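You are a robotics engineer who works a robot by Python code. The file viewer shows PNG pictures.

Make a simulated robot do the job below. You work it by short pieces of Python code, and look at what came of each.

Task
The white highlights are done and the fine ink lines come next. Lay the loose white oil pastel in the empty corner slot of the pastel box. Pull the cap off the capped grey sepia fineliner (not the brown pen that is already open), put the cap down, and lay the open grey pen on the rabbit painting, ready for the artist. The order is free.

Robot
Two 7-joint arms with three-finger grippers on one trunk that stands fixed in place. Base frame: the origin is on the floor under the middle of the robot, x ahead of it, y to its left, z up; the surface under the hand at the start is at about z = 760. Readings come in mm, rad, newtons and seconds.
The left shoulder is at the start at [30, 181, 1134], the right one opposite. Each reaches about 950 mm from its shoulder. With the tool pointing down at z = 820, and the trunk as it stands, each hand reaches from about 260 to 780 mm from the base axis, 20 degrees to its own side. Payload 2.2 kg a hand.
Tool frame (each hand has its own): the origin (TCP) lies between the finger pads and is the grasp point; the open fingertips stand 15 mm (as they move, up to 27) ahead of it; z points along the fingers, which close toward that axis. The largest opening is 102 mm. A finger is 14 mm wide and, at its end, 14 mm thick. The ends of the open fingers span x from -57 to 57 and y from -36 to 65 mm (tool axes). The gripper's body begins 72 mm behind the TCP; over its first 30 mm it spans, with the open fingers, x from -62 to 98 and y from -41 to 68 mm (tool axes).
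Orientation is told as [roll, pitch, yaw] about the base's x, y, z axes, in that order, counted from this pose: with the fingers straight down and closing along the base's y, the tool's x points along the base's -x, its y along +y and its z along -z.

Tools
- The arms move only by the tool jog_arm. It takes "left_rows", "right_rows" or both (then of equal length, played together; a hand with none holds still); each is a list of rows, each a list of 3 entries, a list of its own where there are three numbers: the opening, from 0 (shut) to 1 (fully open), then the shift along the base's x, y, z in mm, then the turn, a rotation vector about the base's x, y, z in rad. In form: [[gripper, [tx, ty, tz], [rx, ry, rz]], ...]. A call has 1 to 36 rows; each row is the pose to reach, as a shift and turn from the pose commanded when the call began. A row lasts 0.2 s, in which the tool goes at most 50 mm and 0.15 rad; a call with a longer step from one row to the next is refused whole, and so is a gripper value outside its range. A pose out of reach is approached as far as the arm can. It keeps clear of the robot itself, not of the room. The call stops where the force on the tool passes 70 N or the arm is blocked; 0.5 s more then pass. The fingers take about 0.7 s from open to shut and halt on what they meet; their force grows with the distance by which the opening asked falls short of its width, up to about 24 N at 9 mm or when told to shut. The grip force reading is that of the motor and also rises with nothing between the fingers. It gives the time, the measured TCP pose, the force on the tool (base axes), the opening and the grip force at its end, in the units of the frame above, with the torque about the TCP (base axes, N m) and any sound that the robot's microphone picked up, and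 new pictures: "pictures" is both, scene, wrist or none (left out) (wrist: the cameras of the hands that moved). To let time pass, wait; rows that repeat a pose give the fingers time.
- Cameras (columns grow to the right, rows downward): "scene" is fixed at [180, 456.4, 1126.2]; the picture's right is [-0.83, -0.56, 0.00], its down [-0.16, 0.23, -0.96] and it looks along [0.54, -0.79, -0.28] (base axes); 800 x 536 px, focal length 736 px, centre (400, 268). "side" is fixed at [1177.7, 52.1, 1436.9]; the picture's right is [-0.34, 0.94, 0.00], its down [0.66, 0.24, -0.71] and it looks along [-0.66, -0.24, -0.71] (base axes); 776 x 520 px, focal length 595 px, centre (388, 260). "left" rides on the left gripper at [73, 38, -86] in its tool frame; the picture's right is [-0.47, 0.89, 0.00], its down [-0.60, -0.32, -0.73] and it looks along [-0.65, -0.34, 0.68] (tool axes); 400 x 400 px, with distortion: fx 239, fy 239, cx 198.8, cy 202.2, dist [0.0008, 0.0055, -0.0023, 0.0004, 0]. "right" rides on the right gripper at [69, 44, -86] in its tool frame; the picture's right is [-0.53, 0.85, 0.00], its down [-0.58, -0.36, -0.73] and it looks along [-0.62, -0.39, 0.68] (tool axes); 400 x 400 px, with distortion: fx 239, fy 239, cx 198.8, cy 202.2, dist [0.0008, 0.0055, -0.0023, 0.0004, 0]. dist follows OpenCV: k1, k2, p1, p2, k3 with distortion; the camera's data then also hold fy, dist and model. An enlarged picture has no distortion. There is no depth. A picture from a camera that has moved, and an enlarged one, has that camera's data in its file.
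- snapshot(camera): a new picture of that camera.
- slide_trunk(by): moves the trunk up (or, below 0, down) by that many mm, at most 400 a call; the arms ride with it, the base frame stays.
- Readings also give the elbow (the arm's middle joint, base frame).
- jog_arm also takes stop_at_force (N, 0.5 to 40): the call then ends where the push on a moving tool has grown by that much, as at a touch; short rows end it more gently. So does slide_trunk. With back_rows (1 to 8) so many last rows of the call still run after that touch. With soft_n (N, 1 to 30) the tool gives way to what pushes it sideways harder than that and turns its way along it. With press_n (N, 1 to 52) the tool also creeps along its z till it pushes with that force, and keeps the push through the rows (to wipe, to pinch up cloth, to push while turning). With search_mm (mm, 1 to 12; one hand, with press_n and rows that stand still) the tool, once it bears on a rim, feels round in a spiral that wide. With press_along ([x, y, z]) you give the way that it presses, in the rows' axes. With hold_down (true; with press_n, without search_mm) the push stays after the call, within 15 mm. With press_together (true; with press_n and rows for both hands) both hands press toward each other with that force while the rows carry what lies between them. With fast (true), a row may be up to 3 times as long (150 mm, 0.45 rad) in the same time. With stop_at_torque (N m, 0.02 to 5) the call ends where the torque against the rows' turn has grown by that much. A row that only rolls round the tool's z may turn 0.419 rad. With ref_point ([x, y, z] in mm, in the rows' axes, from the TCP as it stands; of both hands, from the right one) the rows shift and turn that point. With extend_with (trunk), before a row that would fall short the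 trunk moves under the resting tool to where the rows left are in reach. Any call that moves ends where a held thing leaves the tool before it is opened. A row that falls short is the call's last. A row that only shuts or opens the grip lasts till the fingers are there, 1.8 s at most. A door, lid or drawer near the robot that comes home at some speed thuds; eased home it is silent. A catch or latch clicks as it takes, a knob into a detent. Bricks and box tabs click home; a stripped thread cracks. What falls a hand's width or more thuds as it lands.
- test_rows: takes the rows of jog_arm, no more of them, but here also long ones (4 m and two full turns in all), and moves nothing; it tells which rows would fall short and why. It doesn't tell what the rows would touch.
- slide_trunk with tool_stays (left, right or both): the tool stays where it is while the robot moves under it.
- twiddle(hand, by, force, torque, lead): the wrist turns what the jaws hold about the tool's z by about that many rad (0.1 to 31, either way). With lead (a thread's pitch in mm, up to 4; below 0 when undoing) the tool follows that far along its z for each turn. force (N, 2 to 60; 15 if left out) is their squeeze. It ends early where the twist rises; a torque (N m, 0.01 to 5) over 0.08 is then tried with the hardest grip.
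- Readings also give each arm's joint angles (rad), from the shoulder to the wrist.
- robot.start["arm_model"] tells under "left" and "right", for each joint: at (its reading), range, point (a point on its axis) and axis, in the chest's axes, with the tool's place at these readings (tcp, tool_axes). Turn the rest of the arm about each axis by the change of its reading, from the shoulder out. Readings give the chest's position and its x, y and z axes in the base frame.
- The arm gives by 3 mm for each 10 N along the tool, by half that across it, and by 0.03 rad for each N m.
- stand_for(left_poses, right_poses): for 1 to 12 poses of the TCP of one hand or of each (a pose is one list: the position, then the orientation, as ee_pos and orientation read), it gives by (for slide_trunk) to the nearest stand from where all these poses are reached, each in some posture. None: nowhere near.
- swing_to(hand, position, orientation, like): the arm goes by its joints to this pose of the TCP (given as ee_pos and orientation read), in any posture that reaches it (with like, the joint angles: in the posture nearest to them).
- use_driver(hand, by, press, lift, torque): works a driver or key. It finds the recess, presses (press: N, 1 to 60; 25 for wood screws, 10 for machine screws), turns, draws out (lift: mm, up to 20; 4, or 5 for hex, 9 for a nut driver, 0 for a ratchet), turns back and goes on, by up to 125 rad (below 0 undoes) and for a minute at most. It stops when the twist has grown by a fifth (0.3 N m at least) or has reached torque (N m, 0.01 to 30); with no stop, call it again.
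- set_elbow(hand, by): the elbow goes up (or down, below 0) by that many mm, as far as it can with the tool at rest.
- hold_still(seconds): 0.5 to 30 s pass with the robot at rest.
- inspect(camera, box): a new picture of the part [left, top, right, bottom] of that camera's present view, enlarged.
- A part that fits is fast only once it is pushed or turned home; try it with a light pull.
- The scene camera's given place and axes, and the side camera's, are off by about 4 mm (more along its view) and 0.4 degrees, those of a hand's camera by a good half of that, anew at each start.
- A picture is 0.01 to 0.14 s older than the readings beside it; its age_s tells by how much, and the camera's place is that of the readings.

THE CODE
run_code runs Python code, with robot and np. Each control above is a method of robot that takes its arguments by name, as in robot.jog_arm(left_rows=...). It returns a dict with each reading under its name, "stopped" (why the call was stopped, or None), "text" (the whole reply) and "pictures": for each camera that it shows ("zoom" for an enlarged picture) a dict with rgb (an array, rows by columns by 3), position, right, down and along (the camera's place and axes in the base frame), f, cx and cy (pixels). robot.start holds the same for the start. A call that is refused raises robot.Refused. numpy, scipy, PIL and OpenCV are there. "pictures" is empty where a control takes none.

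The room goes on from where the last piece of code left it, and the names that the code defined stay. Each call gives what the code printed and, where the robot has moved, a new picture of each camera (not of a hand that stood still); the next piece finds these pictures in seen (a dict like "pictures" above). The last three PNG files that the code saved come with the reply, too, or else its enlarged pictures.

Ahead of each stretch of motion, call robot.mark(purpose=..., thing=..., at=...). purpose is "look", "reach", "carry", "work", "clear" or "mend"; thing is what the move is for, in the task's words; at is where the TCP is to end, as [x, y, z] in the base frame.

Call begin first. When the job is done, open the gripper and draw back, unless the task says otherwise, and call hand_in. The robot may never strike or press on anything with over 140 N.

Request:
begin()

```text
The code runs in /workdir/runs/start0.
time_s: 0.0
left_ee_pos: [629.8, 92.1, 1072.1]
left_orientation: [0.003, 0.002, 0.002]
left_wrist_force: [-0.5, -0.8, 0.4]
left_ft_torque: [-0.03, -0.01, 0.01]
left_width: 99.9
left_gripper_force: 0.1
left_joint angles: [-0.232, 0.78, -0.054, 1.302, -0.365, 1.216, 0.377]
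left_elbow: [308.4, 205.3, 1389.1]
right_ee_pos: [514.5, -381.5, 967.9]
right_orientation: [0.001, 0.001, 0.001]
right_wrist_force: [0.3, -0.3, 0.1]
right_ft_torque: [-0.01, 0.06, 0.0]
right_width: 99.5
right_gripper_force: 0.1
right_joint angles: [0.332, 0.375, 0.239, 1.597, -0.44, 0.86, -0.054]
right_elbow: [228.3, -346.0, 1398.9]
trunk travel left (down, up): [-218.0, 322.0]
chest position: [5.3, -0.8, 1132.5]
chest axes: [[1.0, -0.0002, -0.0035], [0.0002, 1.0, 0.001], [0.0035, -0.001, 1.0]]
at 0 s; pictures: scene, right, left, side
```

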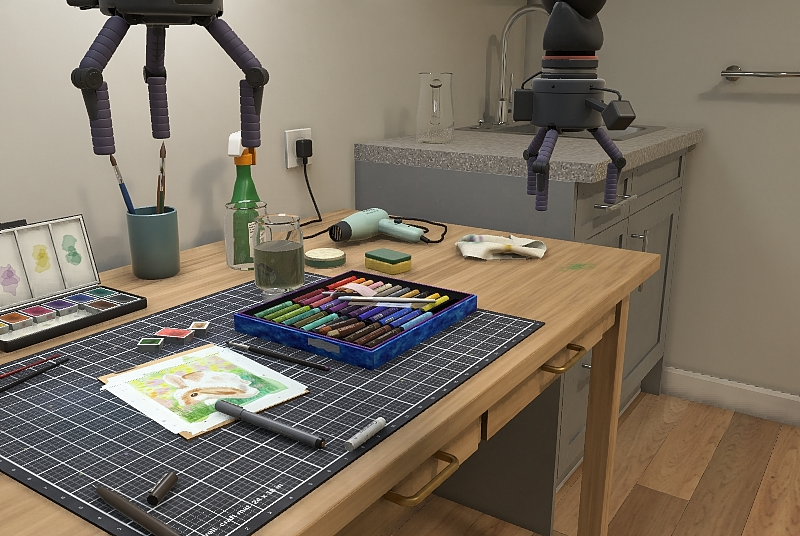

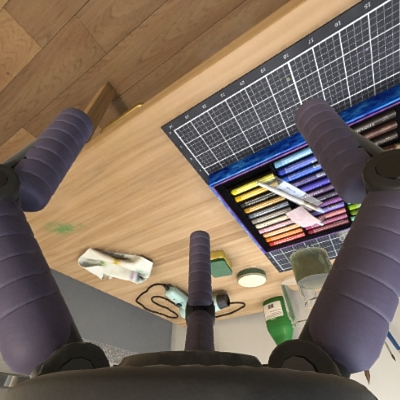

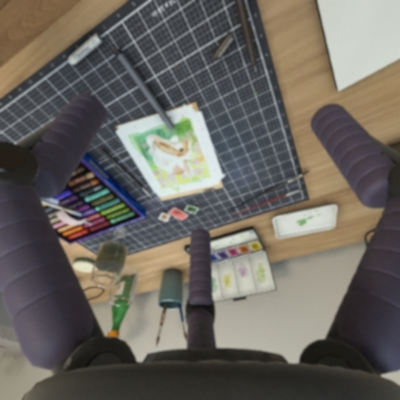

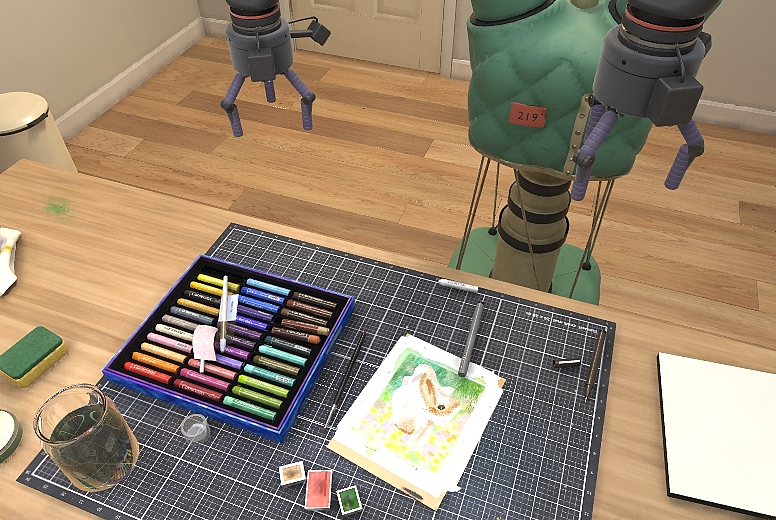

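```python
from PIL import Image
import json
print(robot.start.keys())
print(robot.start['arm_model'])
for k,p in robot.start['pictures'].items():
    print(k,{a:b for a,b in p.items() if a!='rgb'})
Z={}
def zoom(name,cam,box):
    r=robot.inspect(camera=cam,box=box)
    p=r['pictures']['zoom']; Z[name]=p
    Image.fromarray(p['rgb']).save(name+'.png')
    print(name,p['rgb'].shape,{a:b for a,b in p.items() if a!='rgb'})
    return p
zoom('side_box','side',[90,240,370,450])
zoom('side_pen','side',[410,260,550,400])
zoom('scene_pen','scene',[200,370,400,470])
```

```text
dict_keys(['stopped', 'text', 'time_s', 'left_ee_pos', 'left_orientation', 'left_wrist_force', 'left_ft_torque', 'left_width', 'left_gripper_force', 'left_joint angles', 'left_elbow', 'right_ee_pos', 'right_orientation', 'right_wrist_force', 'right_ft_torque', 'right_width', 'right_gripper_force', 'right_joint angles', 'right_elbow', 'trunk travel left (down, up)', 'chest position', 'chest axes', 'pictures', 'arm_model'])
{'left': {'at': [-0.23213, 0.77981, -0.05463, 1.30271, -0.36425, 1.21737, 0.37664], 'range': [[-2.25147, 2.25147], [-1.46608, 2.05949], [-0.45379, 1.65806], [0.03491, 2.56563], [-2.86234, 2.86234], [-2.00713, 2.00713], [-3.00197, 3.00197]], 'point': [[26.5, 124.8, -156.0], [26.0, 182.4, 1.3], [153.6, 199.7, 137.1], [301.7, 206.2, 257.6], [414.6, 176.1, 253.3], [620.1, 94.9, 173.3], [620.6, 94.8, 103.3]], 'axis': [[-0.0033, 0.3438, 0.939], [0.2312, 0.9138, -0.3338], [0.2312, 0.9138, -0.3338], [0.2312, 0.9138, -0.3338], [-0.8745, 0.3456, 0.3405], [0.368, 0.9298, 0.0013], [-0.0061, 0.001, 1.0]], 'slides': [False, False, False, False, False, False, False], 'tcp': [621.5, 94.7, -55.2], 'tool_axes': [[-1.0, 0.0002, -0.0061], [0.0003, 1.0, -0.001], [0.0061, -0.001, -1.0]]}, 'right': {'at': [0.33161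, 0.37507, 0.23894, 1.59645, -0.44052, 0.86045, -0.05376], 'range': [[-2.25147, 2.25147], [-1.46608, 2.05949], [-0.45379, 1.65806], [0.03491, 2.56563], [-2.86234, 2.86234], [-2.00713, 2.00713], [-3.00197, 3.00197]], 'point': [[26.5, -122.8, -155.8], [26.0, -180.1, 1.6], [90.3, -260.7, 157.9], [221.2, -348.0, 266.1], [326.7, -370.0, 220.7], [505.6, -379.7, 68.5], [506.0, -379.8, -1.5]], 'axis': [[0.0033, 0.342, -0.9397], [0.3245, 0.8885, 0.3245], [0.3245, 0.8885, 0.3245], [0.3245, 0.8885, 0.3245], [0.7609, -0.0414, -0.6475], [0.0538, 0.9986, -0.0006], [0.006, -0.0009, -1.0]], 'slides': [False, False, False, False, False, False, False], 'tcp': [506.9, -379.9, -160.0], 'tool_axes': [[-1.0, 0.0002, -0.006], [0.0002, 1.0, -0.0009], [0.006, -0.0009, -1.0]]}}
scene {'position': array([ 180. ,  456.4, 1126.2]), 'right': array([-0.8257, -0.5641,  0.    ]), 'down': array([-0.1581,  0.2315, -0.9599]), 'along': array([ 0.5415, -0.7926, -0.2803]), 'f': 736.3, 'cx': 400.0, 'cy': 268.0, 'age_s': 0.069}
right {'position': array([ 445.1, -338.8, 1052.7]), 'right': array([ 5.337e-01,  8.456e-01, -6.000e-04]), 'down': array([ 0.5784, -0.3645,  0.7298]), 'along': array([ 0.617 , -0.3899, -0.6836]), 'f': 239.0, 'cx': 198.8, 'cy': 202.2, 'fy': 239.0, 'dist': array([ 0.0008,  0.0055, -0.0023,  0.0004,  0.    ]), 'model': 'radial', 'age_s': 0.028}
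left {'position': array([ 555.2,  131.3, 1156.4]), 'right': array([ 0.4641,  0.8858, -0.0025]), 'down': array([ 0.6062, -0.3155,  0.7301]), 'along': array([ 0.6459, -0.3404, -0.6834]), 'f': 239.0, 'cx': 198.8, 'cy': 202.2, 'fy': 239.0, 'dist': array([ 0.0008,  0.0055, -0.0023,  0.0004,  0.    ]), 'model': 'radial', 'age_s': 0.045}
side {'position': array([1177.7,   52.1, 1436.9]), 'right': array([-0.3443,  0.9388,  0.    ]), 'down': array([ 0.6641,  0.2436, -0.7068]), 'along': array([-0.6636, -0.2434, -0.7074]), 'f': 594.7, 'cx': 388.0, 'cy': 260.0, 'age_s': 0.109}
side_box (520, 776, 3) {'position': array([1177.7,   52.1, 1436.9]), 'right': array([-0.3443,  0.9388,  0.    ]), 'down': array([ 0.6641,  0.2436, -0.7068]), 'along': array([-0.6636, -0.2434, -0.7074]), 'f': 1472.5, 'cx': 779.2, 'cy': 49.5, 'age_s': 0.109}
side_pen (520, 776, 3) {'position': array([1177.7,   52.1, 1436.9]), 'right': array([-0.3443,  0.9388,  0.    ]), 'down': array([ 0.6641,  0.2436, -0.7068]), 'along': array([-0.6636, -0.2434, -0.7074]), 'f': 2208.8, 'cx': 46.3, 'cy': 0.0, 'age_s': 0.109}
scene_pen (536, 800, 3) {'position': array([ 180. ,  456.4, 1126.2]), 'right': array([-0.8257, -0.5641,  0.    ]), 'down': array([-0.1581,  0.2315, -0.9599]), 'along': array([ 0.5415, -0.7926, -0.2803]), 'f': 2945.3, 'cx': 800.0, 'cy': -340.0, 'age_s': 0.069}
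at 0 s; pictures: side_box.png, side_pen.png, scene_pen.png
```

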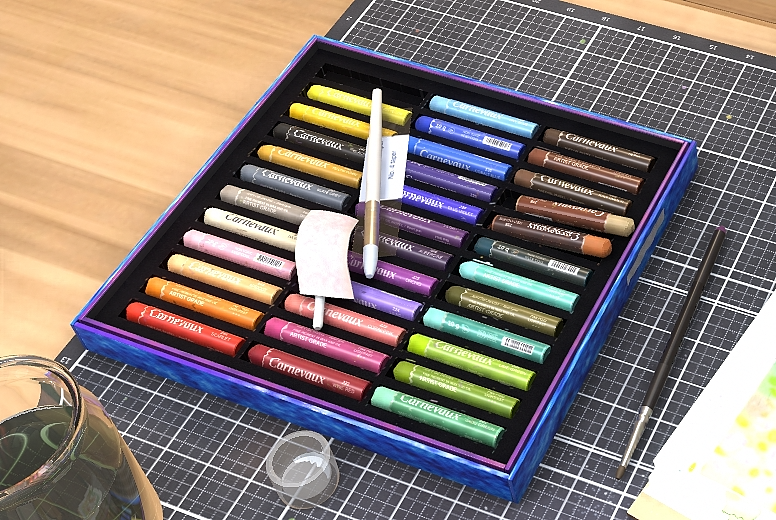

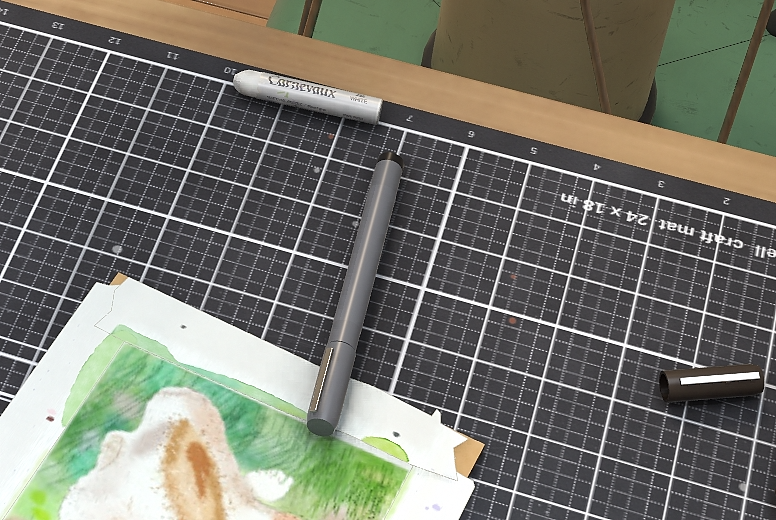

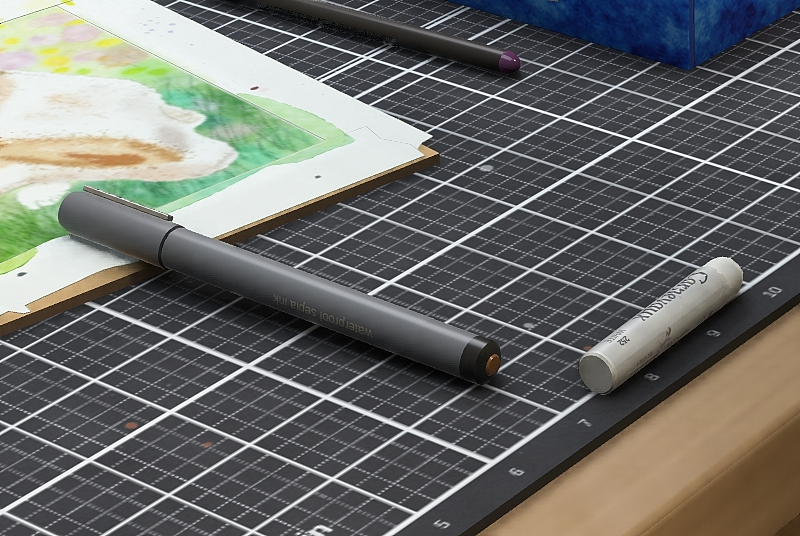

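```python
zoom('side_slot','side',[175,240,305,327])
zoom('scene_box','scene',[225,250,495,380])
zoom('right_slot','right',[195,140,305,250])
```

```text
side_slot (520, 776, 3) {'position': array([1177.7,   52.1, 1436.9]), 'right': array([-0.3443,  0.9388,  0.    ]), 'down': array([ 0.6641,  0.2436, -0.7068]), 'along': array([-0.6636, -0.2434, -0.7074]), 'f': 3549.7, 'cx': 1271.4, 'cy': 119.7, 'age_s': 0.109}
scene_box (536, 800, 3) {'position': array([ 180. ,  456.4, 1126.2]), 'right': array([-0.8257, -0.5641,  0.    ]), 'down': array([-0.1581,  0.2315, -0.9599]), 'along': array([ 0.5415, -0.7926, -0.2803]), 'f': 2181.7, 'cx': 518.5, 'cy': 128.7, 'age_s': 0.069}
right_slot (400, 400, 3) {'position': array([ 445.1, -338.8, 1052.7]), 'right': array([ 5.337e-01,  8.456e-01, -6.000e-04]), 'down': array([ 0.5784, -0.3645,  0.7298]), 'along': array([ 0.617 , -0.3899, -0.6836]), 'f': 868.8, 'cx': 13.9, 'cy': 225.5, 'age_s': 0.028}
at 0 s; pictures: side_slot.png, scene_box.png, right_slot.png
```

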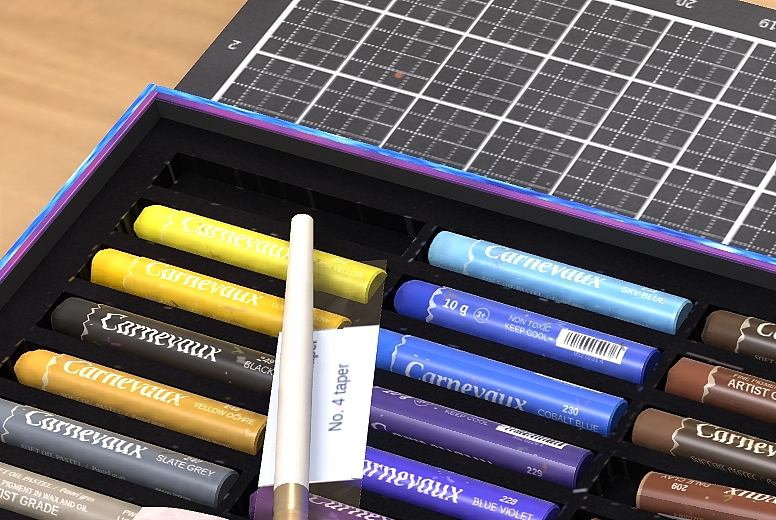

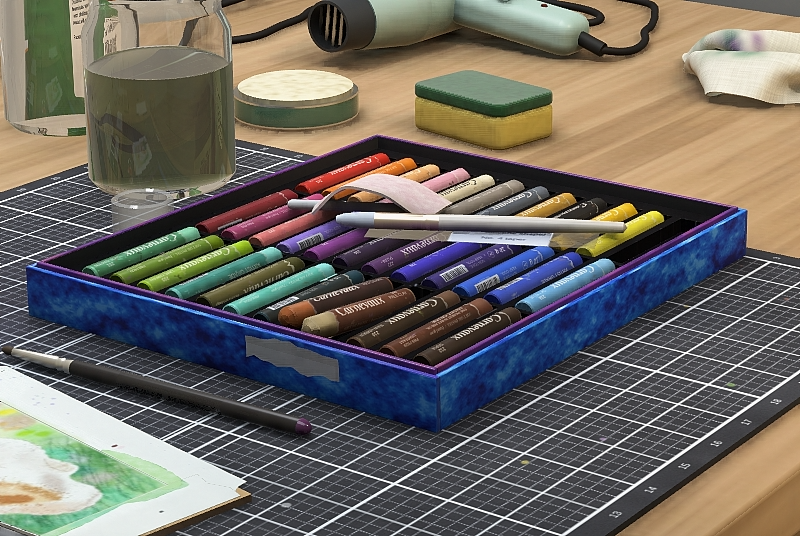

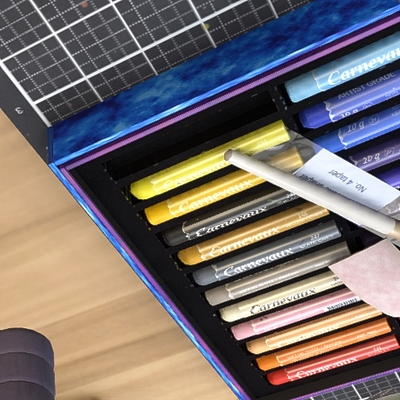

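```python
zoom('side_paint','side',[310,320,530,520])
zoom('scene_paint','scene',[80,320,330,460])
zoom('left_pen','left',[55,15,205,165])
```

```text
side_paint (520, 776, 3) {'position': array([1177.7,   52.1, 1436.9]), 'right': array([-0.3443,  0.9388,  0.    ]), 'down': array([ 0.6641,  0.2436, -0.7068]), 'along': array([-0.6636, -0.2434, -0.7074]), 'f': 1546.1, 'cx': 304.8, 'cy': -156.0, 'age_s': 0.109}
scene_paint (536, 800, 3) {'position': array([ 180. ,  456.4, 1126.2]), 'right': array([-0.8257, -0.5641,  0.    ]), 'down': array([-0.1581,  0.2315, -0.9599]), 'along': array([ 0.5415, -0.7926, -0.2803]), 'f': 2356.2, 'cx': 1024.0, 'cy': -122.4, 'age_s': 0.069}
left_pen (400, 400, 3) {'position': array([ 555.2,  131.3, 1156.4]), 'right': array([ 0.4641,  0.8858, -0.0025]), 'down': array([ 0.6062, -0.3155,  0.7301]), 'along': array([ 0.6459, -0.3404, -0.6834]), 'f': 638.0, 'cx': 383.4, 'cy': 497.2, 'age_s': 0.045}
at 0 s; pictures: side_paint.png, scene_paint.png, left_pen.png
```

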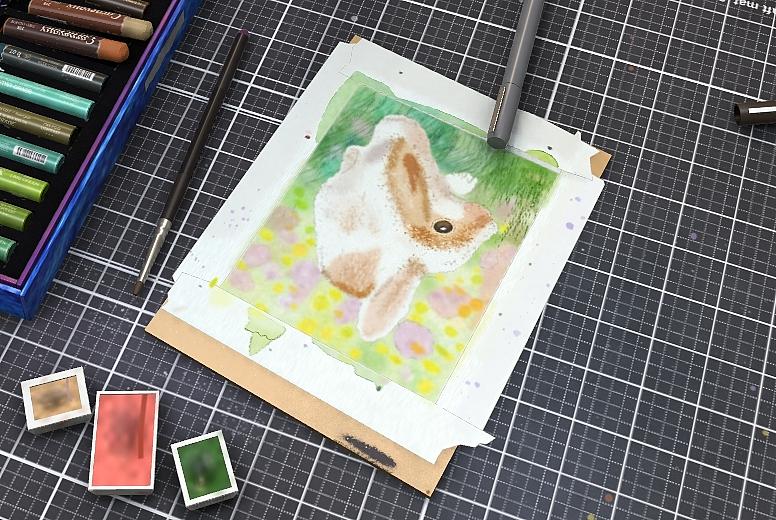

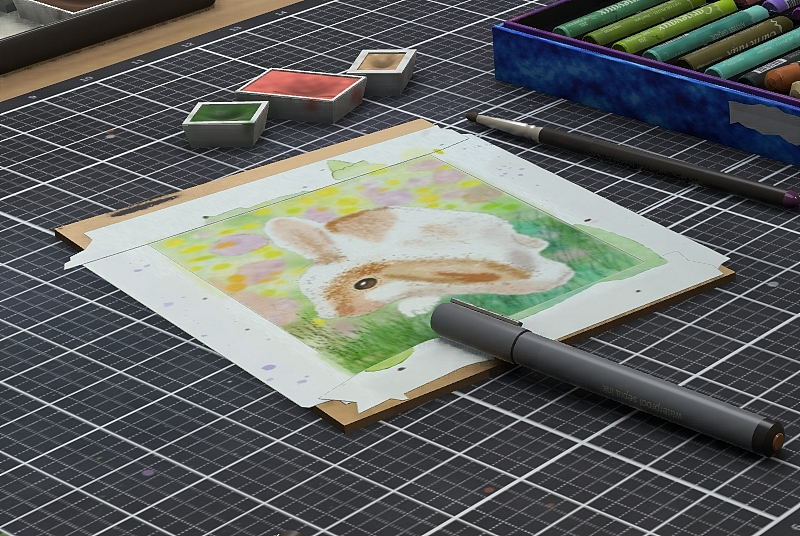

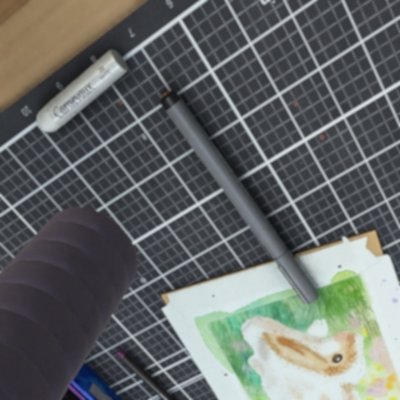

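```python
zoom('scene_rh','scene',[480,50,660,230])
zoom('side_rh','side',[190,0,350,150])
zoom('side_lh','side',[540,30,740,210])
```

```text
scene_rh (536, 800, 3) {'position': array([ 180. ,  456.4, 1126.2]), 'right': array([-0.8257, -0.5641,  0.    ]), 'down': array([-0.1581,  0.2315, -0.9599]), 'along': array([ 0.5415, -0.7926, -0.2803]), 'f': 2192.6, 'cx': -106.2, 'cy': 649.2, 'age_s': 0.069}
side_rh (520, 776, 3) {'position': array([1177.7,   52.1, 1436.9]), 'right': array([-0.3443,  0.9388,  0.    ]), 'down': array([ 0.6641,  0.2436, -0.7068]), 'along': array([-0.6636, -0.2434, -0.7074]), 'f': 2061.5, 'cx': 797.1, 'cy': 901.3, 'age_s': 0.109}
side_lh (520, 776, 3) {'position': array([1177.7,   52.1, 1436.9]), 'right': array([-0.3443,  0.9388,  0.    ]), 'down': array([ 0.6641,  0.2436, -0.7068]), 'along': array([-0.6636, -0.2434, -0.7074]), 'f': 1717.9, 'cx': -340.0, 'cy': 664.4, 'age_s': 0.109}
at 0 s; pictures: scene_rh.png, side_rh.png, side_lh.png
```

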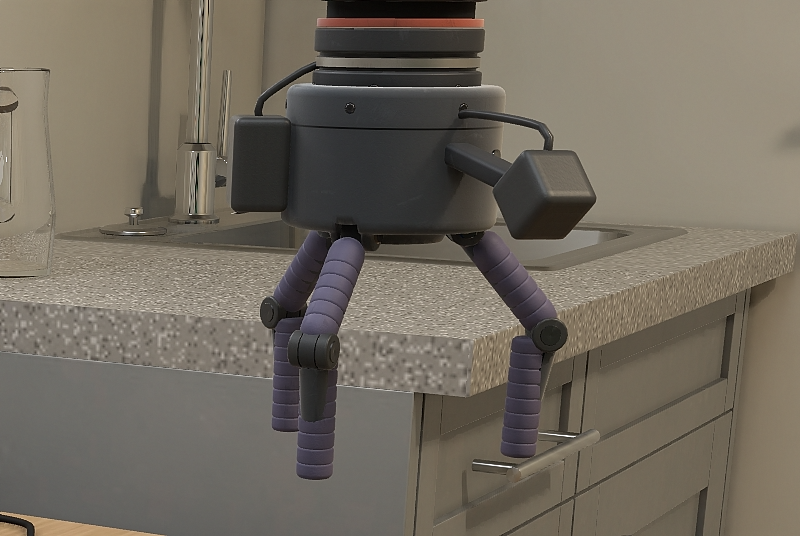

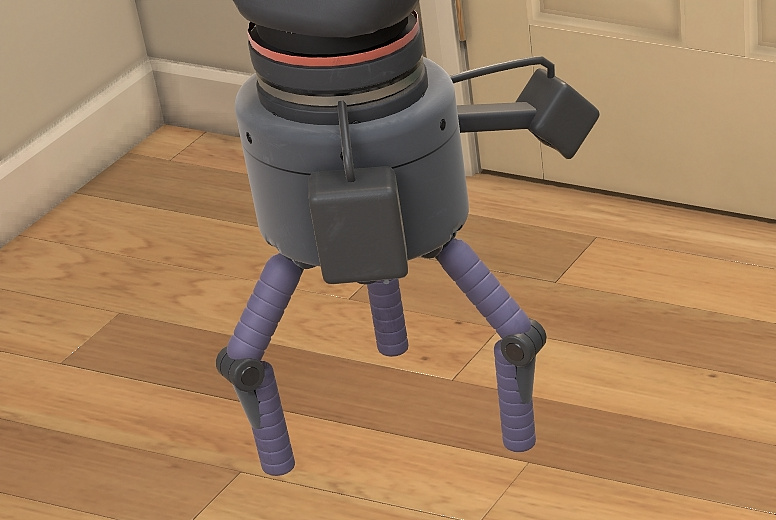

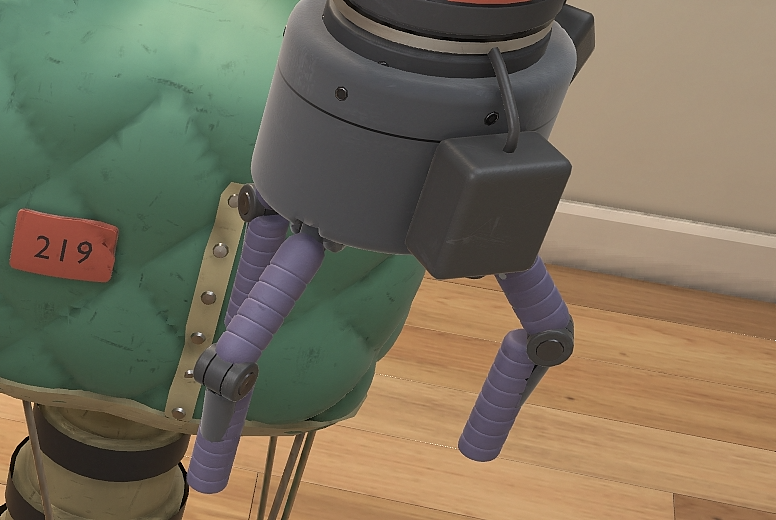

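```python
import cv2
from scipy.spatial.transform import Rotation as Rot
from scipy.optimize import least_squares
np.set_printoptions(precision=2,suppress=True,linewidth=160)
def ray(p,u,v):
    d=np.array(p['along'])+np.array(p['right'])*(u-p['cx'])/p['f']+np.array(p['down'])*(v-p['cy'])/p['f']
    return np.array(p['position'],float),d/np.linalg.norm(d)
def onz(p,u,v,z):
    o,d=ray(p,u,v); return o+d*(z-o[2])/d[2]
def proj(p,X):
    q=np.array(X,float)-p['position']; z=q@p['along']
    return np.stack([p['cx']+p['f']*(q@p['right'])/z,p['cy']+p['f']*(q@p['down'])/z],-1)
def tri(*obs):
    A=np.zeros((3,3));b=np.zeros(3);R=[]
    for n,u,v in obs:
        o,d=ray(Z[n] if isinstance(n,str) else n,u,v);M=np.eye(3)-np.outer(d,d);A+=M;b+=M@o;R.append((o,M))
    X=np.linalg.solve(A,b)
    return X,np.array([np.linalg.norm(M@(X-o)) for o,M in R])
print('board c1',tri(('side_paint',356,36),('scene_paint',734,269),('left_pen',161,295)))
print('board c2',tri(('side_paint',611,153),('scene_paint',345,424),('left_pen',376,231)))
print('board c3',tri(('side_paint',430,497),('scene_paint',55,229)))
print('board c4',tri(('side_paint',145,329),('scene_paint',421,119)))
print('box c slot',tri(('side_slot',152,84),('scene_box',747,210),('right_slot',50,166)))
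print('box c near-left',tri(('side_box',697,141),('scene_box',440,377)))
print('box c far-left',tri(('side_box',510,478),('scene_box',27,267)))
print('taper end',tri(('side_slot',302,217),('scene_box',624,227),('right_slot',228,156)))
print('yellow tip',tri(('side_slot',138,219),('scene_box',660,217),('right_slot',131,190)))
print('pastel tip',tri(('side_pen',234,81),('scene_pen',732,268),('left_pen',41,125)))
print('pastel flat',tri(('side_pen',380,111),('scene_pen',596,374),('left_pen',121,60)))
print('pen back',tri(('side_pen',392,158),('scene_pen',489,363),('left_pen',168,97)))
print('cap end',tri(('side_pen',320,427),('scene_pen',68,212),('left_pen',312,299)))
print('cap joint',tri(('side_pen',341,350),('scene_pen',172,247),('left_pen',283,259)))
print('rh f1',tri(('side_rh',519,443),('scene_rh',314,475)))
print('rh f2',tri(('side_rh',279,467),('scene_rh',287,429)))
print('rh f3',tri(('side_rh',393,348),('scene_rh',518,454)))
```

```text
board c1 (array([ 679.99, -100.61,  769.13]), array([0.21, 1.36, 1.32]))
board c2 (array([707.14,  45.87, 769.29]), array([0.89, 1.26, 0.4 ]))
board c3 (array([905.07,  10.25, 768.16]), array([1.15, 1.15]))
board c4 (array([ 876.8 , -136.33,  768.35]), array([1.69, 1.69]))
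box c slot (array([ 660.03, -452.17,  788.32]), array([3.49, 4.07, 5.03]))
box c near-left (array([ 658.43, -189.33,  789.45]), array([0.49, 0.49]))
box c far-left (array([ 890.06, -190.11,  789.14]), array([2.07, 2.07]))
taper end (array([ 691.34, -387.64,  791.41]), array([3.68, 4.01, 4.7 ]))
yellow tip (array([ 697.99, -433.25,  781.66]), array([3.2 , 4.06, 4.58]))
pastel tip (array([571.07, -87.8 , 771.28]), array([0.5 , 1.29, 0.96]))
pastel flat (array([567.81, -27.35, 771.59]), array([0.93, 1.04, 0.39]))
pen back (array([591.45, -16.77, 772.2 ]), array([1.04, 1.35, 0.76]))
cap end (array([725.68, -10.06, 775.69]), array([0.73, 2.37, 1.7 ]))
cap joint (array([691.83, -11.76, 775.9 ]), array([1.32, 1.83, 1.55]))
rh f1 (array([ 512.08, -316.87,  956.08]), array([1.68, 1.68]))
rh f2 (array([ 562.58, -403.08,  955.56]), array([1.88, 1.88]))
rh f3 (array([ 461.96, -403.3 ,  956.08]), array([2.04, 2.04]))
at 0 s; pictures: none, as the robot has not moved
```

```python
def zq(name,cam,box):
    r=robot.inspect(camera=cam,box=box); Z[name]=r['pictures']['zoom']; return Z[name]
def rect(p,x0,x1,y0,y1,z,s=1.5):
    # picture: up = +x, left = +y
    xs=np.arange(x1,x0,-1/s); ys=np.arange(y1,y0,-1/s)
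    X=np.stack(np.broadcast_arrays(xs[:,None],ys[None,:],z),-1).astype(float)
    uv=proj(p,X).astype(np.float32)
    return cv2.remap(p['rgb'],uv[...,0]-0.5,uv[...,1]-0.5,cv2.INTER_LINEAR)
tiles={}
tiles['side']=[zq(f'sd{i}{j}','side',[i*194,130+j*130,i*194+194,260+j*130]) for i in range(4) for j in range(3)]
tiles['scene']=[zq(f'sc{i}{j}','scene',[i*200,268+j*134,i*200+200,402+j*134]) for i in range(3) for j in range(2)]
tiles['left']=[zq(f'l{i}{j}','left',[i*133,j*133,i*133+133,j*133+133]) for i in range(3) for j in range(2)]
tiles['right']=[zq(f'r{i}{j}','right',[133+i*133,j*133,266+i*133,j*133+133]) for i in range(2) for j in range(2)]
def mosaic(ts,*a,**k):
    out=None
    for t in ts:
        im=rect(t,*a,**k)
        out=im if out is None else np.maximum(out,im)
    return out
Image.fromarray(mosaic(tiles['side'],520,1060,-500,200,765)).save('a.png')
Image.fromarray(mosaic(tiles['scene'],520,1060,-500,200,765)).save('b.png')
Image.fromarray(np.vstack([mosaic(tiles['left'],520,860,-500,200,765),mosaic(tiles['right'],520,860,-500,200,765)])).save('c.png')
```

```text
at 0 s; pictures: a.png, b.png, c.png
```

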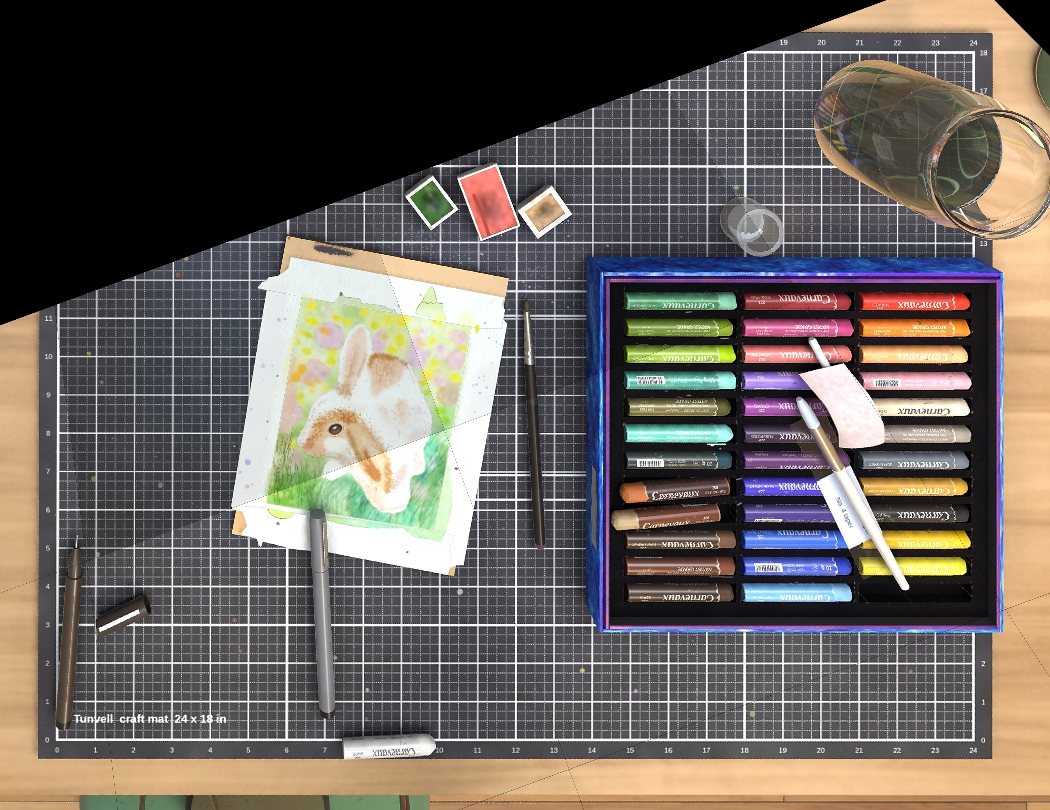

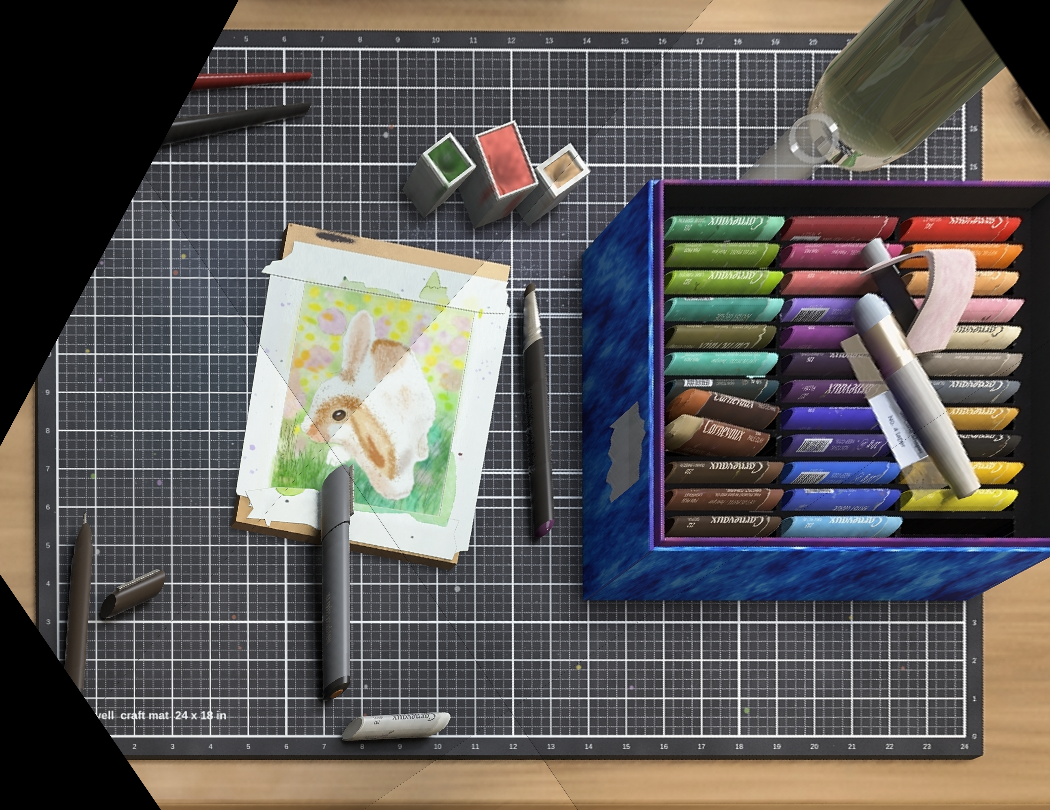

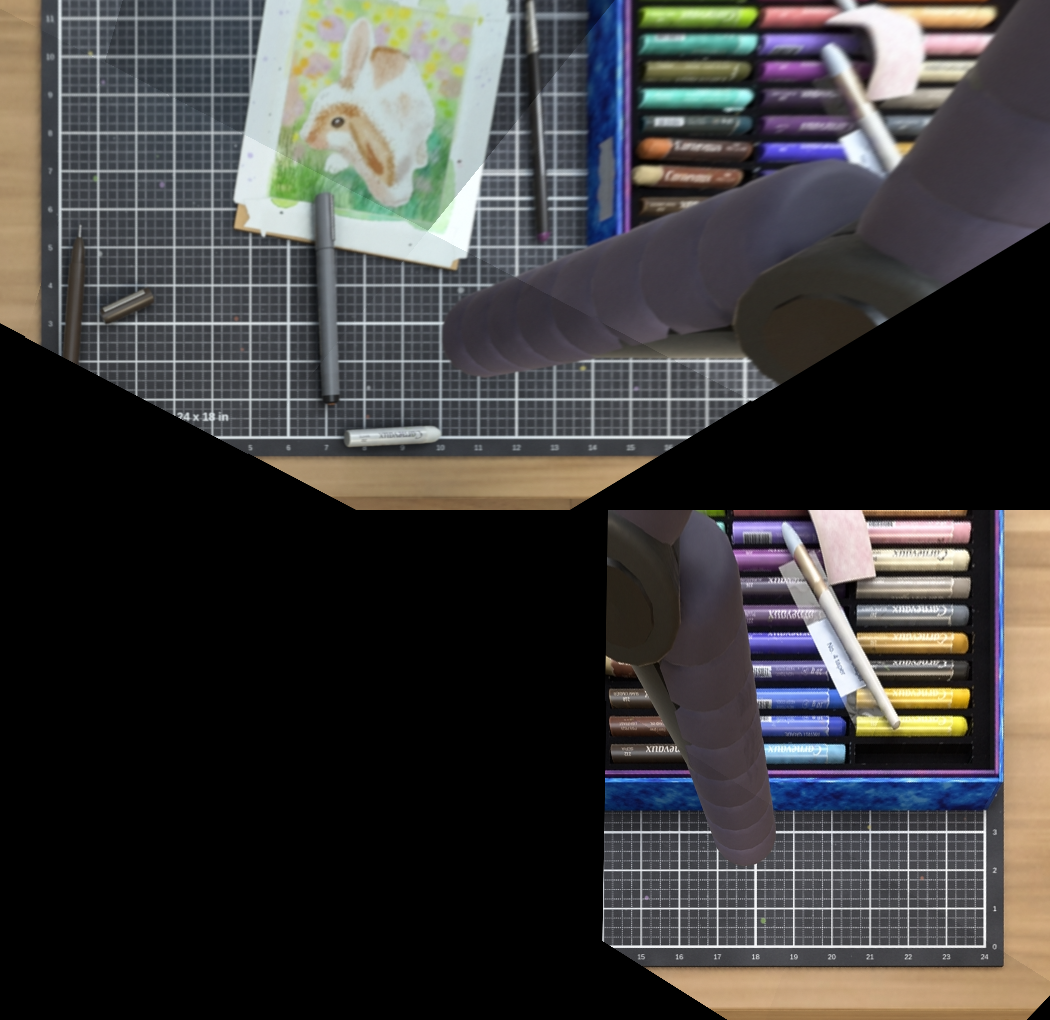

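```python
from scipy.ndimage import gaussian_filter1d, gaussian_filter
def px2xy(u,v,x1): return np.array([x1-v/1.5,200-u/1.5])
init={'side':[((0,0),px2xy(57,740,1060)),((24,0),px2xy(974,740,1060)),((24,18),px2xy(974,52,1060))],
'scene':[((2,0),px2xy(134,736,1060)),((24,0),px2xy(965,736,1060)),((5,18),px2xy(246,48,1060)),((20,18),px2xy(813,50,1060))],
'left':[((5,0),px2xy(250,437,860)),((16,0),px2xy(668,437,860)),((0,11),px2xy(59,18,860))],
'right':[((15,0),px2xy(641,436,860)),((24,0),px2xy(985,436,860)),((24,3),px2xy(985,322,860))]}
def cross(t,xy,z=765,h=9,s=5,srch=3):
    cs=np.array([[xy[0]+a,xy[1]+b,z] for a in(-h,h) for b in (-h,h)])
    if ((cs-t['position'])@t['along']).min()<20: return None
    uv=proj(t,cs);H,W=t['rgb'].shape[:2]
    if uv.min()<1 or uv[:,0].max()>W-1 or uv[:,1].max()>H-1: return None
    im=rect(t,xy[0]-h,xy[0]+h,xy[1]-h,xy[1]+h,z,s).astype(float)
    if np.abs(im[...,0]-im[...,2]).mean()>16: return None
    g=im.mean(2)
    if np.median(g)>135: return None
    out=[]
    for ax in (1,0):
        pr=gaussian_filter1d(np.percentile(g,20,axis=ax),2)
        c=h*s; w=int(srch*s); k=c-w+np.argmax(pr[c-w:c+w+1])
        if pr[k]-np.median(pr)<35 or abs(k-c)>=w: return None
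        lo=max(k-8,0); seg=np.clip(pr[lo:k+9]-(pr[k]+np.median(pr))/2,0,None)
        out.append((seg*np.arange(lo,lo+len(seg))).sum()/seg.sum())
    X=np.array([xy[0]+h-out[0]/s,xy[1]+h-out[1]/s,z])
    return X
def norm_uv(p,X):
    q=X-p['position']; return np.array([q@p['right'],q@p['down']])/(q@p['along'])
OBS={}
for c in init:
    A=np.array([[*g,1] for g,_ in init[c]]);B=np.array([x for _,x in init[c]])
    M=np.linalg.lstsq(A,B,rcond=None)[0];L=[]
    for i in range(1,24):
        for j in range(1,18):
            for t in tiles[c]:
                X=cross(t,np.array([i,j,1])@M)
                if X is not None: L.append((i,j,*norm_uv(t,X)));break
    OBS[c]=np.array(L);print(c,len(L))
cams=['side','scene','left','right']
P0={c:robot.start['pictures'][c] for c in cams}
def corr(p,d):
    R=Rot.from_rotvec(d[3:]).as_matrix(); q=dict(p)
    q['position']=np.array(p['position'])+d[:3]
    for k in('right','down','along'): q[k]=R@p[k]
    return q
def matpt(m,i,j):
    c,s=np.cos(m[3]),np.sin(m[3]); a=np.array(j)*25.4*m[4];b=-np.array(i)*25.4*m[4]
    return np.stack([m[0]+c*a-s*b,m[1]+s*a+c*b,m[2]+0*a],-1)
def nuv(p,X):
    q=X-p['position']; return np.stack([q@p['right'],q@p['down']],-1)/(q@p['along'])[...,None]
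def res(x,show=False):
    m=x[24:29];r=[]
    for k,c in enumerate(cams):
        d=x[6*k:6*k+6];p=corr(P0[c],d);o=OBS[c]
        e=(nuv(p,matpt(m,o[:,0],o[:,1]))-o[:,2:]).ravel()/0.0005
        if show: print(c,'rms',np.sqrt((e**2).mean()),np.median(abs(e)),d[:3],np.degrees(d[3:]))
        r.append(e); f=1 if k<2 else 0.55
        r.append(d[:3]/(3*f)); r.append(d[3:]/(np.radians(0.3)*f))
    r.append([(m[4]-1)/0.001])
    return np.concatenate(r)
x0=np.r_[np.zeros(24),568,161,765,0,1]
sol=least_squares(res,x0,loss='soft_l1',f_scale=2,x_scale='jac')
res(sol.x,True);print(sol.x[24:27],sol.x[27],sol.x[28])
cov=np.linalg.inv(sol.jac.T@sol.jac);print(np.sqrt(np.diag(cov))[24:])
D={c:sol.x[6*k:6*k+6] for k,c in enumerate(cams)}; MAT=sol.x[24:29]
def C(n): 
    c=n.split('_')[0]; return corr(Z[n],D[c])
def tri2(*obs): return tri(*[(C(n),u,v) for n,u,v in obs])
def allpts():
  print('board c1',tri2(('side_paint',356,36),('scene_paint',734,269),('left_pen',161,295)))
  print('board c2',tri2(('side_paint',611,153),('scene_paint',345,424),('left_pen',376,231)))
  print('board c3',tri2(('side_paint',430,497),('scene_paint',55,229)))
  print('board c4',tri2(('side_paint',145,329),('scene_paint',421,119)))
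  print('box c slot',tri2(('side_slot',152,84),('scene_box',747,210),('right_slot',50,166)))
  print('box c near-left',tri2(('side_box',697,141),('scene_box',440,377)))
  print('box c far-left',tri2(('side_box',510,478),('scene_box',27,267)))
  print('taper end',tri2(('side_slot',302,217),('scene_box',624,227),('right_slot',228,156)))
  print('yellow tip',tri2(('side_slot',138,219),('scene_box',660,217),('right_slot',131,190)))
  print('pastel tip',tri2(('side_pen',234,81),('scene_pen',732,268),('left_pen',41,125)))
  print('pastel flat',tri2(('side_pen',380,111),('scene_pen',596,374),('left_pen',121,60)))
  print('pen back',tri2(('side_pen',392,158),('scene_pen',489,363),('left_pen',168,97)))
  print('cap end',tri2(('side_pen',320,427),('scene_pen',68,212),('left_pen',312,299)))
  print('cap joint',tri2(('side_pen',341,350),('scene_pen',172,247),('left_pen',283,259)))
  print('rh f1',tri2(('side_rh',519,443),('scene_rh',314,475)))
  print('rh f2',tri2(('side_rh',279,467),('scene_rh',287,429)))
  print('rh f3',tri2(('side_rh',393,348),('scene_rh',518,454)))
allpts()
```

```text
side 134
scene 148
left 125
right 23
side rms 0.764057909903641 0.0610254661135845 [-3.13  0.   -0.28] [-0.16 -0.2   0.22]
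scene rms 0.30491105765367305 0.031122704034221294 [ 0.51 -0.8  -1.41] [-0.24  0.07 -0.21]
left rms 1.1007644860356283 0.0948340322977359 [ 0.98 -2.75  1.02] [0.05 0.21 0.02]
right rms 0.25906809763595584 0.15298656119272502 [-0.25  3.35 -0.48] [0.05 0.05 0.05]
[568.13 157.75 764.69] 0.0008437993221211018 1.000647485535653
[1.11 1.41 1.13 0.   0.  ]
board c1 (array([ 679.69, -104.66,  768.23]), array([0.64, 0.64, 0.68]))
board c2 (array([706.84,  42.22, 768.48]), array([0.7 , 0.18, 0.67]))
board c3 (array([904.03,   6.31, 767.53]), array([0.08, 0.08]))
board c4 (array([ 875.91, -140.59,  767.75]), array([0.23, 0.23]))
box c slot (array([ 659.33, -453.03,  788.73]), array([0.3 , 0.25, 0.41]))
box c near-left (array([ 657.82, -193.97,  788.69]), array([0.81, 0.81]))
box c far-left (array([ 889.14, -194.42,  788.59]), array([0.51, 0.51]))
taper end (array([ 690.25, -388.23,  792.16]), array([0.25, 0.33, 0.17]))
yellow tip (array([ 697.11, -433.95,  782.27]), array([0.29, 0.74, 0.76]))
pastel tip (array([570.7 , -92.15, 770.02]), array([0.52, 0.59, 0.81]))
pastel flat (array([567.48, -31.5 , 770.27]), array([0.49, 0.15, 0.59]))
pen back (array([591.16, -20.83, 770.96]), array([0.61, 0.41, 0.59]))
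cap end (array([725.37, -13.77, 774.93]), array([0.32, 0.99, 0.69]))
cap joint (array([691.56, -15.54, 775.03]), array([0.96, 1.35, 1.63]))
rh f1 (array([ 511.17, -321.41,  955.7 ]), array([0.05, 0.05]))
rh f2 (array([ 561.48, -407.85,  955.37]), array([0.09, 0.09]))
rh f3 (array([ 460.8 , -408.35,  955.74]), array([0.12, 0.12]))
at 0 s; pictures: none, as the robot has not moved
```

```python
R0=np.diag([-1.,1,-1])
def Rof(o): return Rot.from_euler('xyz',o).as_matrix()@R0
def oof(R): return Rot.from_matrix(R@R0.T).as_euler('xyz')
ST=robot.start
def pose(s,h): return np.array(s[h+'_ee_pos'],float),Rof(s[h+'_orientation'])
FD=np.array([[0,1,0],[-.8660,-.5,0],[.8660,-.5,0]])
def tips(s,h,zt=15):
    p,R=pose(s,h); r=s[h+'_width']/2+7
    return np.array([p+R@(d*r+[0,0,zt]) for d in FD])
ims=[];FT=[]
for c,h in [('scene','left'),('scene','right'),('side','left'),('side','right'),('left','left'),('right','right')]:
    row=[]
    for k,X in enumerate(tips(ST,h)):
        u,v=proj(corr(P0[c],D[c]),X)
        if c in('scene','side'): w,hh=66,44
        else: w,hh=34,34
        t=zq(f'{c}_ft{h}{k}',c,[int(u-w),int(v-hh),int(u+w),int(v+hh)]);q=corr(t,D[c])
        im=t['rgb'].copy();p,R=pose(ST,h)
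        for zz in(0,-10):
            ring=np.array([X+R@[7*np.cos(a),7*np.sin(a),zz] for a in np.linspace(0,6.28,30)])
            for a,b in proj(q,ring): cv2.circle(im,(int(a),int(b)),1,(0,255,0),-1)
        u,v=proj(q,X).astype(int)
        if c in('scene','side'): cr=im[v-125:v+125,u-125:u+125]
        else: cr=cv2.resize(im,(250,250),interpolation=cv2.INTER_AREA)
        row.append(cr);FT.append((c,h,k))
    ims.append(np.hstack(row))
Image.fromarray(np.vstack(ims[:4])).save('a.png');Image.fromarray(np.vstack(ims[4:])).save('b.png')
```

```text
at 0 s; pictures: a.png, b.png
```

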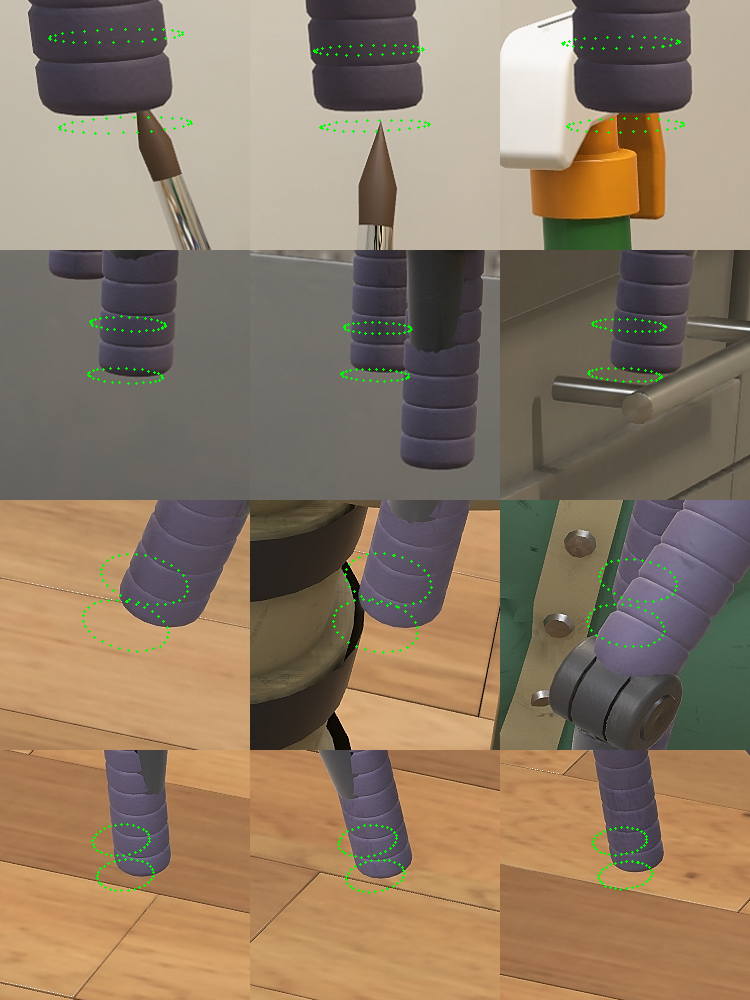

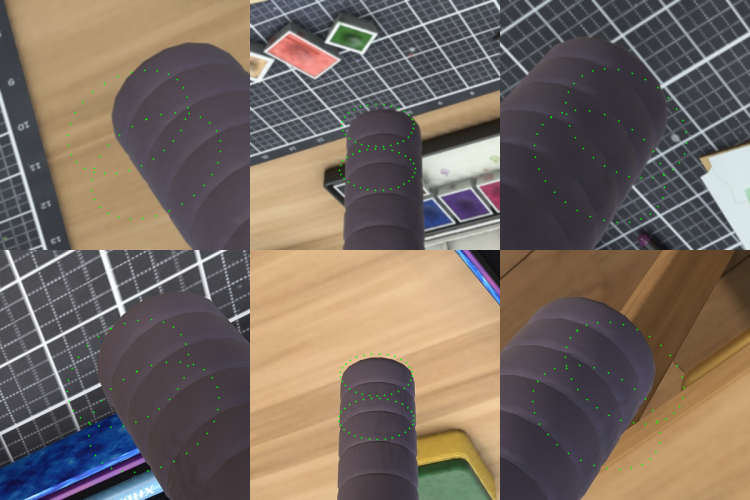

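```python
sh={('scene','left',0):(-22,-18),('scene','left',1):(-7,-19),('scene','left',2):(8,-18),
('scene','right',0):(11,-6),('scene','right',1):(10,-7),('scene','right',2):(22,-8),
('side','left',0):(35,-23),('side','left',1):(25,-24),('side','right',0):(17,-14),('side','right',1):(8,-13),('side','right',2):(11,-16),
('left','left',0):(41*1.6,-29*1.6),('left','left',1):(6*1.6,3*1.6),('left','left',2):(-17*1.6,-33*1.6),
('right','right',0):(28*1.6,-29*1.6),('right','right',1):(1.6,1.6),('right','right',2):(-26*1.6,-27*1.6)}
D1=dict(D);FO=[]
for (c,h,k),s in sh.items():
    t=Z[f'{c}_ft{h}{k}'];uv=proj(corr(t,D1[c]),tips(ST,h)[k])+s
    FO.append((c,h,k,(uv-[t['cx'],t['cy']])/t['f']))
def res2(x,show=False):
    r=[res(x[:29],show)];rad,zt=x[29:31]
    for c,h,k,uv in FO:
        p,R=pose(ST,h);X=p+R@(FD[k]*rad+[0,0,zt])+(x[31:34] if h=='left' else x[34:37])
        q=corr(P0[c],x[6*cams.index(c):][:6]);dist=(X-q['position'])@q['along']
        e=(nuv(q,X)-uv)*dist
        if show: print(c,h,k,e)
        r.append(e/0.3)
    r.append(x[31:37]/0.7); r.append([(zt-15)/0.7])
    return np.concatenate(r)
sol2=least_squares(res2,np.r_[sol.x,58,15,np.zeros(6)],loss='soft_l1',f_scale=2,x_scale='jac')
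res2(sol2.x,True);print(sol2.x[24:27],sol2.x[27],sol2.x[28],sol2.x[29:])
D={c:sol2.x[6*k:6*k+6] for k,c in enumerate(cams)}; MAT=sol2.x[24:29]
allpts()
```

```text
side rms 0.7657200502729364 0.07240882510152827 [-0.25 -2.16 -2.07] [-0.17 -0.2   0.23]
scene rms 0.30948114058921067 0.052543522679596166 [ 3.48 -3.44 -2.86] [-0.24  0.07 -0.19]
left rms 1.1007886438791028 0.10097185287567811 [ 4.04 -5.11 -0.6 ] [0.04 0.21 0.03]
right rms 0.30167135618852614 0.22926803009704066 [ 2.9   0.76 -2.02] [0.09 0.05 0.08]
scene left 0 [ 0.45 -0.24]
scene left 1 [ 0.08 -0.05]
scene left 2 [-0.06 -0.22]
scene right 0 [ 0.04 -0.15]
scene right 1 [-0.21 -0.3 ]
scene right 2 [-0.15  0.09]
side left 0 [-0.13  0.22]
side left 1 [-0.1   0.52]
side right 0 [-0.02  0.2 ]
side right 1 [0.15 0.1 ]
side right 2 [0.23 0.12]
left left 0 [0.34 0.04]
left left 1 [ 0.15 -0.37]
left left 2 [-0.18  0.11]
right right 0 [-0.04  0.  ]
right right 1 [-0.16 -0.04]
right right 2 [-0.35  0.1 ]
[571.17 155.34 763.16] 0.0011157378495364723 1.0004219874476772 [57.92 14.25 -0.69  1.13  0.75 -0.4  -0.25  0.  ]
board c1 (array([ 682.79, -106.99,  766.7 ]), array([0.66, 0.66, 0.68]))
board c2 (array([709.9 ,  39.87, 766.94]), array([0.7 , 0.17, 0.68]))
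board c3 (array([907.05,   4.03, 766.01]), array([0.07, 0.07]))
board c4 (array([ 878.96, -142.83,  766.22]), array([0.23, 0.23]))
box c slot (array([ 662.5 , -455.28,  787.18]), array([0.32, 0.22, 0.41]))
box c near-left (array([ 660.94, -196.27,  787.16]), array([0.84, 0.84]))
box c far-left (array([ 892.2 , -196.64,  787.06]), array([0.51, 0.51]))
taper end (array([ 693.41, -390.49,  790.62]), array([0.24, 0.32, 0.18]))
yellow tip (array([ 700.27, -436.2 ,  780.72]), array([0.28, 0.76, 0.76]))
pastel tip (array([573.82, -94.52, 768.48]), array([0.54, 0.6 , 0.81]))
pastel flat (array([570.58, -33.88, 768.74]), array([0.46, 0.17, 0.6 ]))
pen back (array([594.26, -23.21, 769.43]), array([0.58, 0.38, 0.59]))
cap end (array([728.44, -16.1 , 773.4 ]), array([0.3 , 0.97, 0.69]))
cap joint (array([694.64, -17.89, 773.5 ]), array([0.95, 1.33, 1.62]))
rh f1 (array([ 514.36, -323.69,  954.13]), array([0.01, 0.01]))
rh f2 (array([ 564.68, -410.08,  953.81]), array([0.06, 0.06]))
rh f3 (array([ 464.03, -410.61,  954.18]), array([0.08, 0.08]))
at 0 s; pictures: none, as the robot has not moved
```

```python
def gam(im,g=0.45): return (255*(im/255.)**g).astype(np.uint8)
def avgzoom(name,cam,box,n=4):
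    L=[zq(name,cam,box) for _ in range(n)]
    p=dict(L[-1]);p['rgb']=np.mean([l['rgb'] for l in L],0);Z[name]=p;return p
a=avgzoom('side_s2','side',[188,250,278,310])
b=avgzoom('scene_s2','scene',[390,275,480,335])
c=avgzoom('right_s2','right',[210,145,290,225])
Image.fromarray(gam(a['rgb'])).save('a.png');Image.fromarray(gam(b['rgb'])).save('b.png');Image.fromarray(cv2.resize(gam(c['rgb']),(800,800),interpolation=cv2.INTER_CUBIC)).save('c.png')
```

```text
at 0 s; pictures: a.png, b.png, c.png
```

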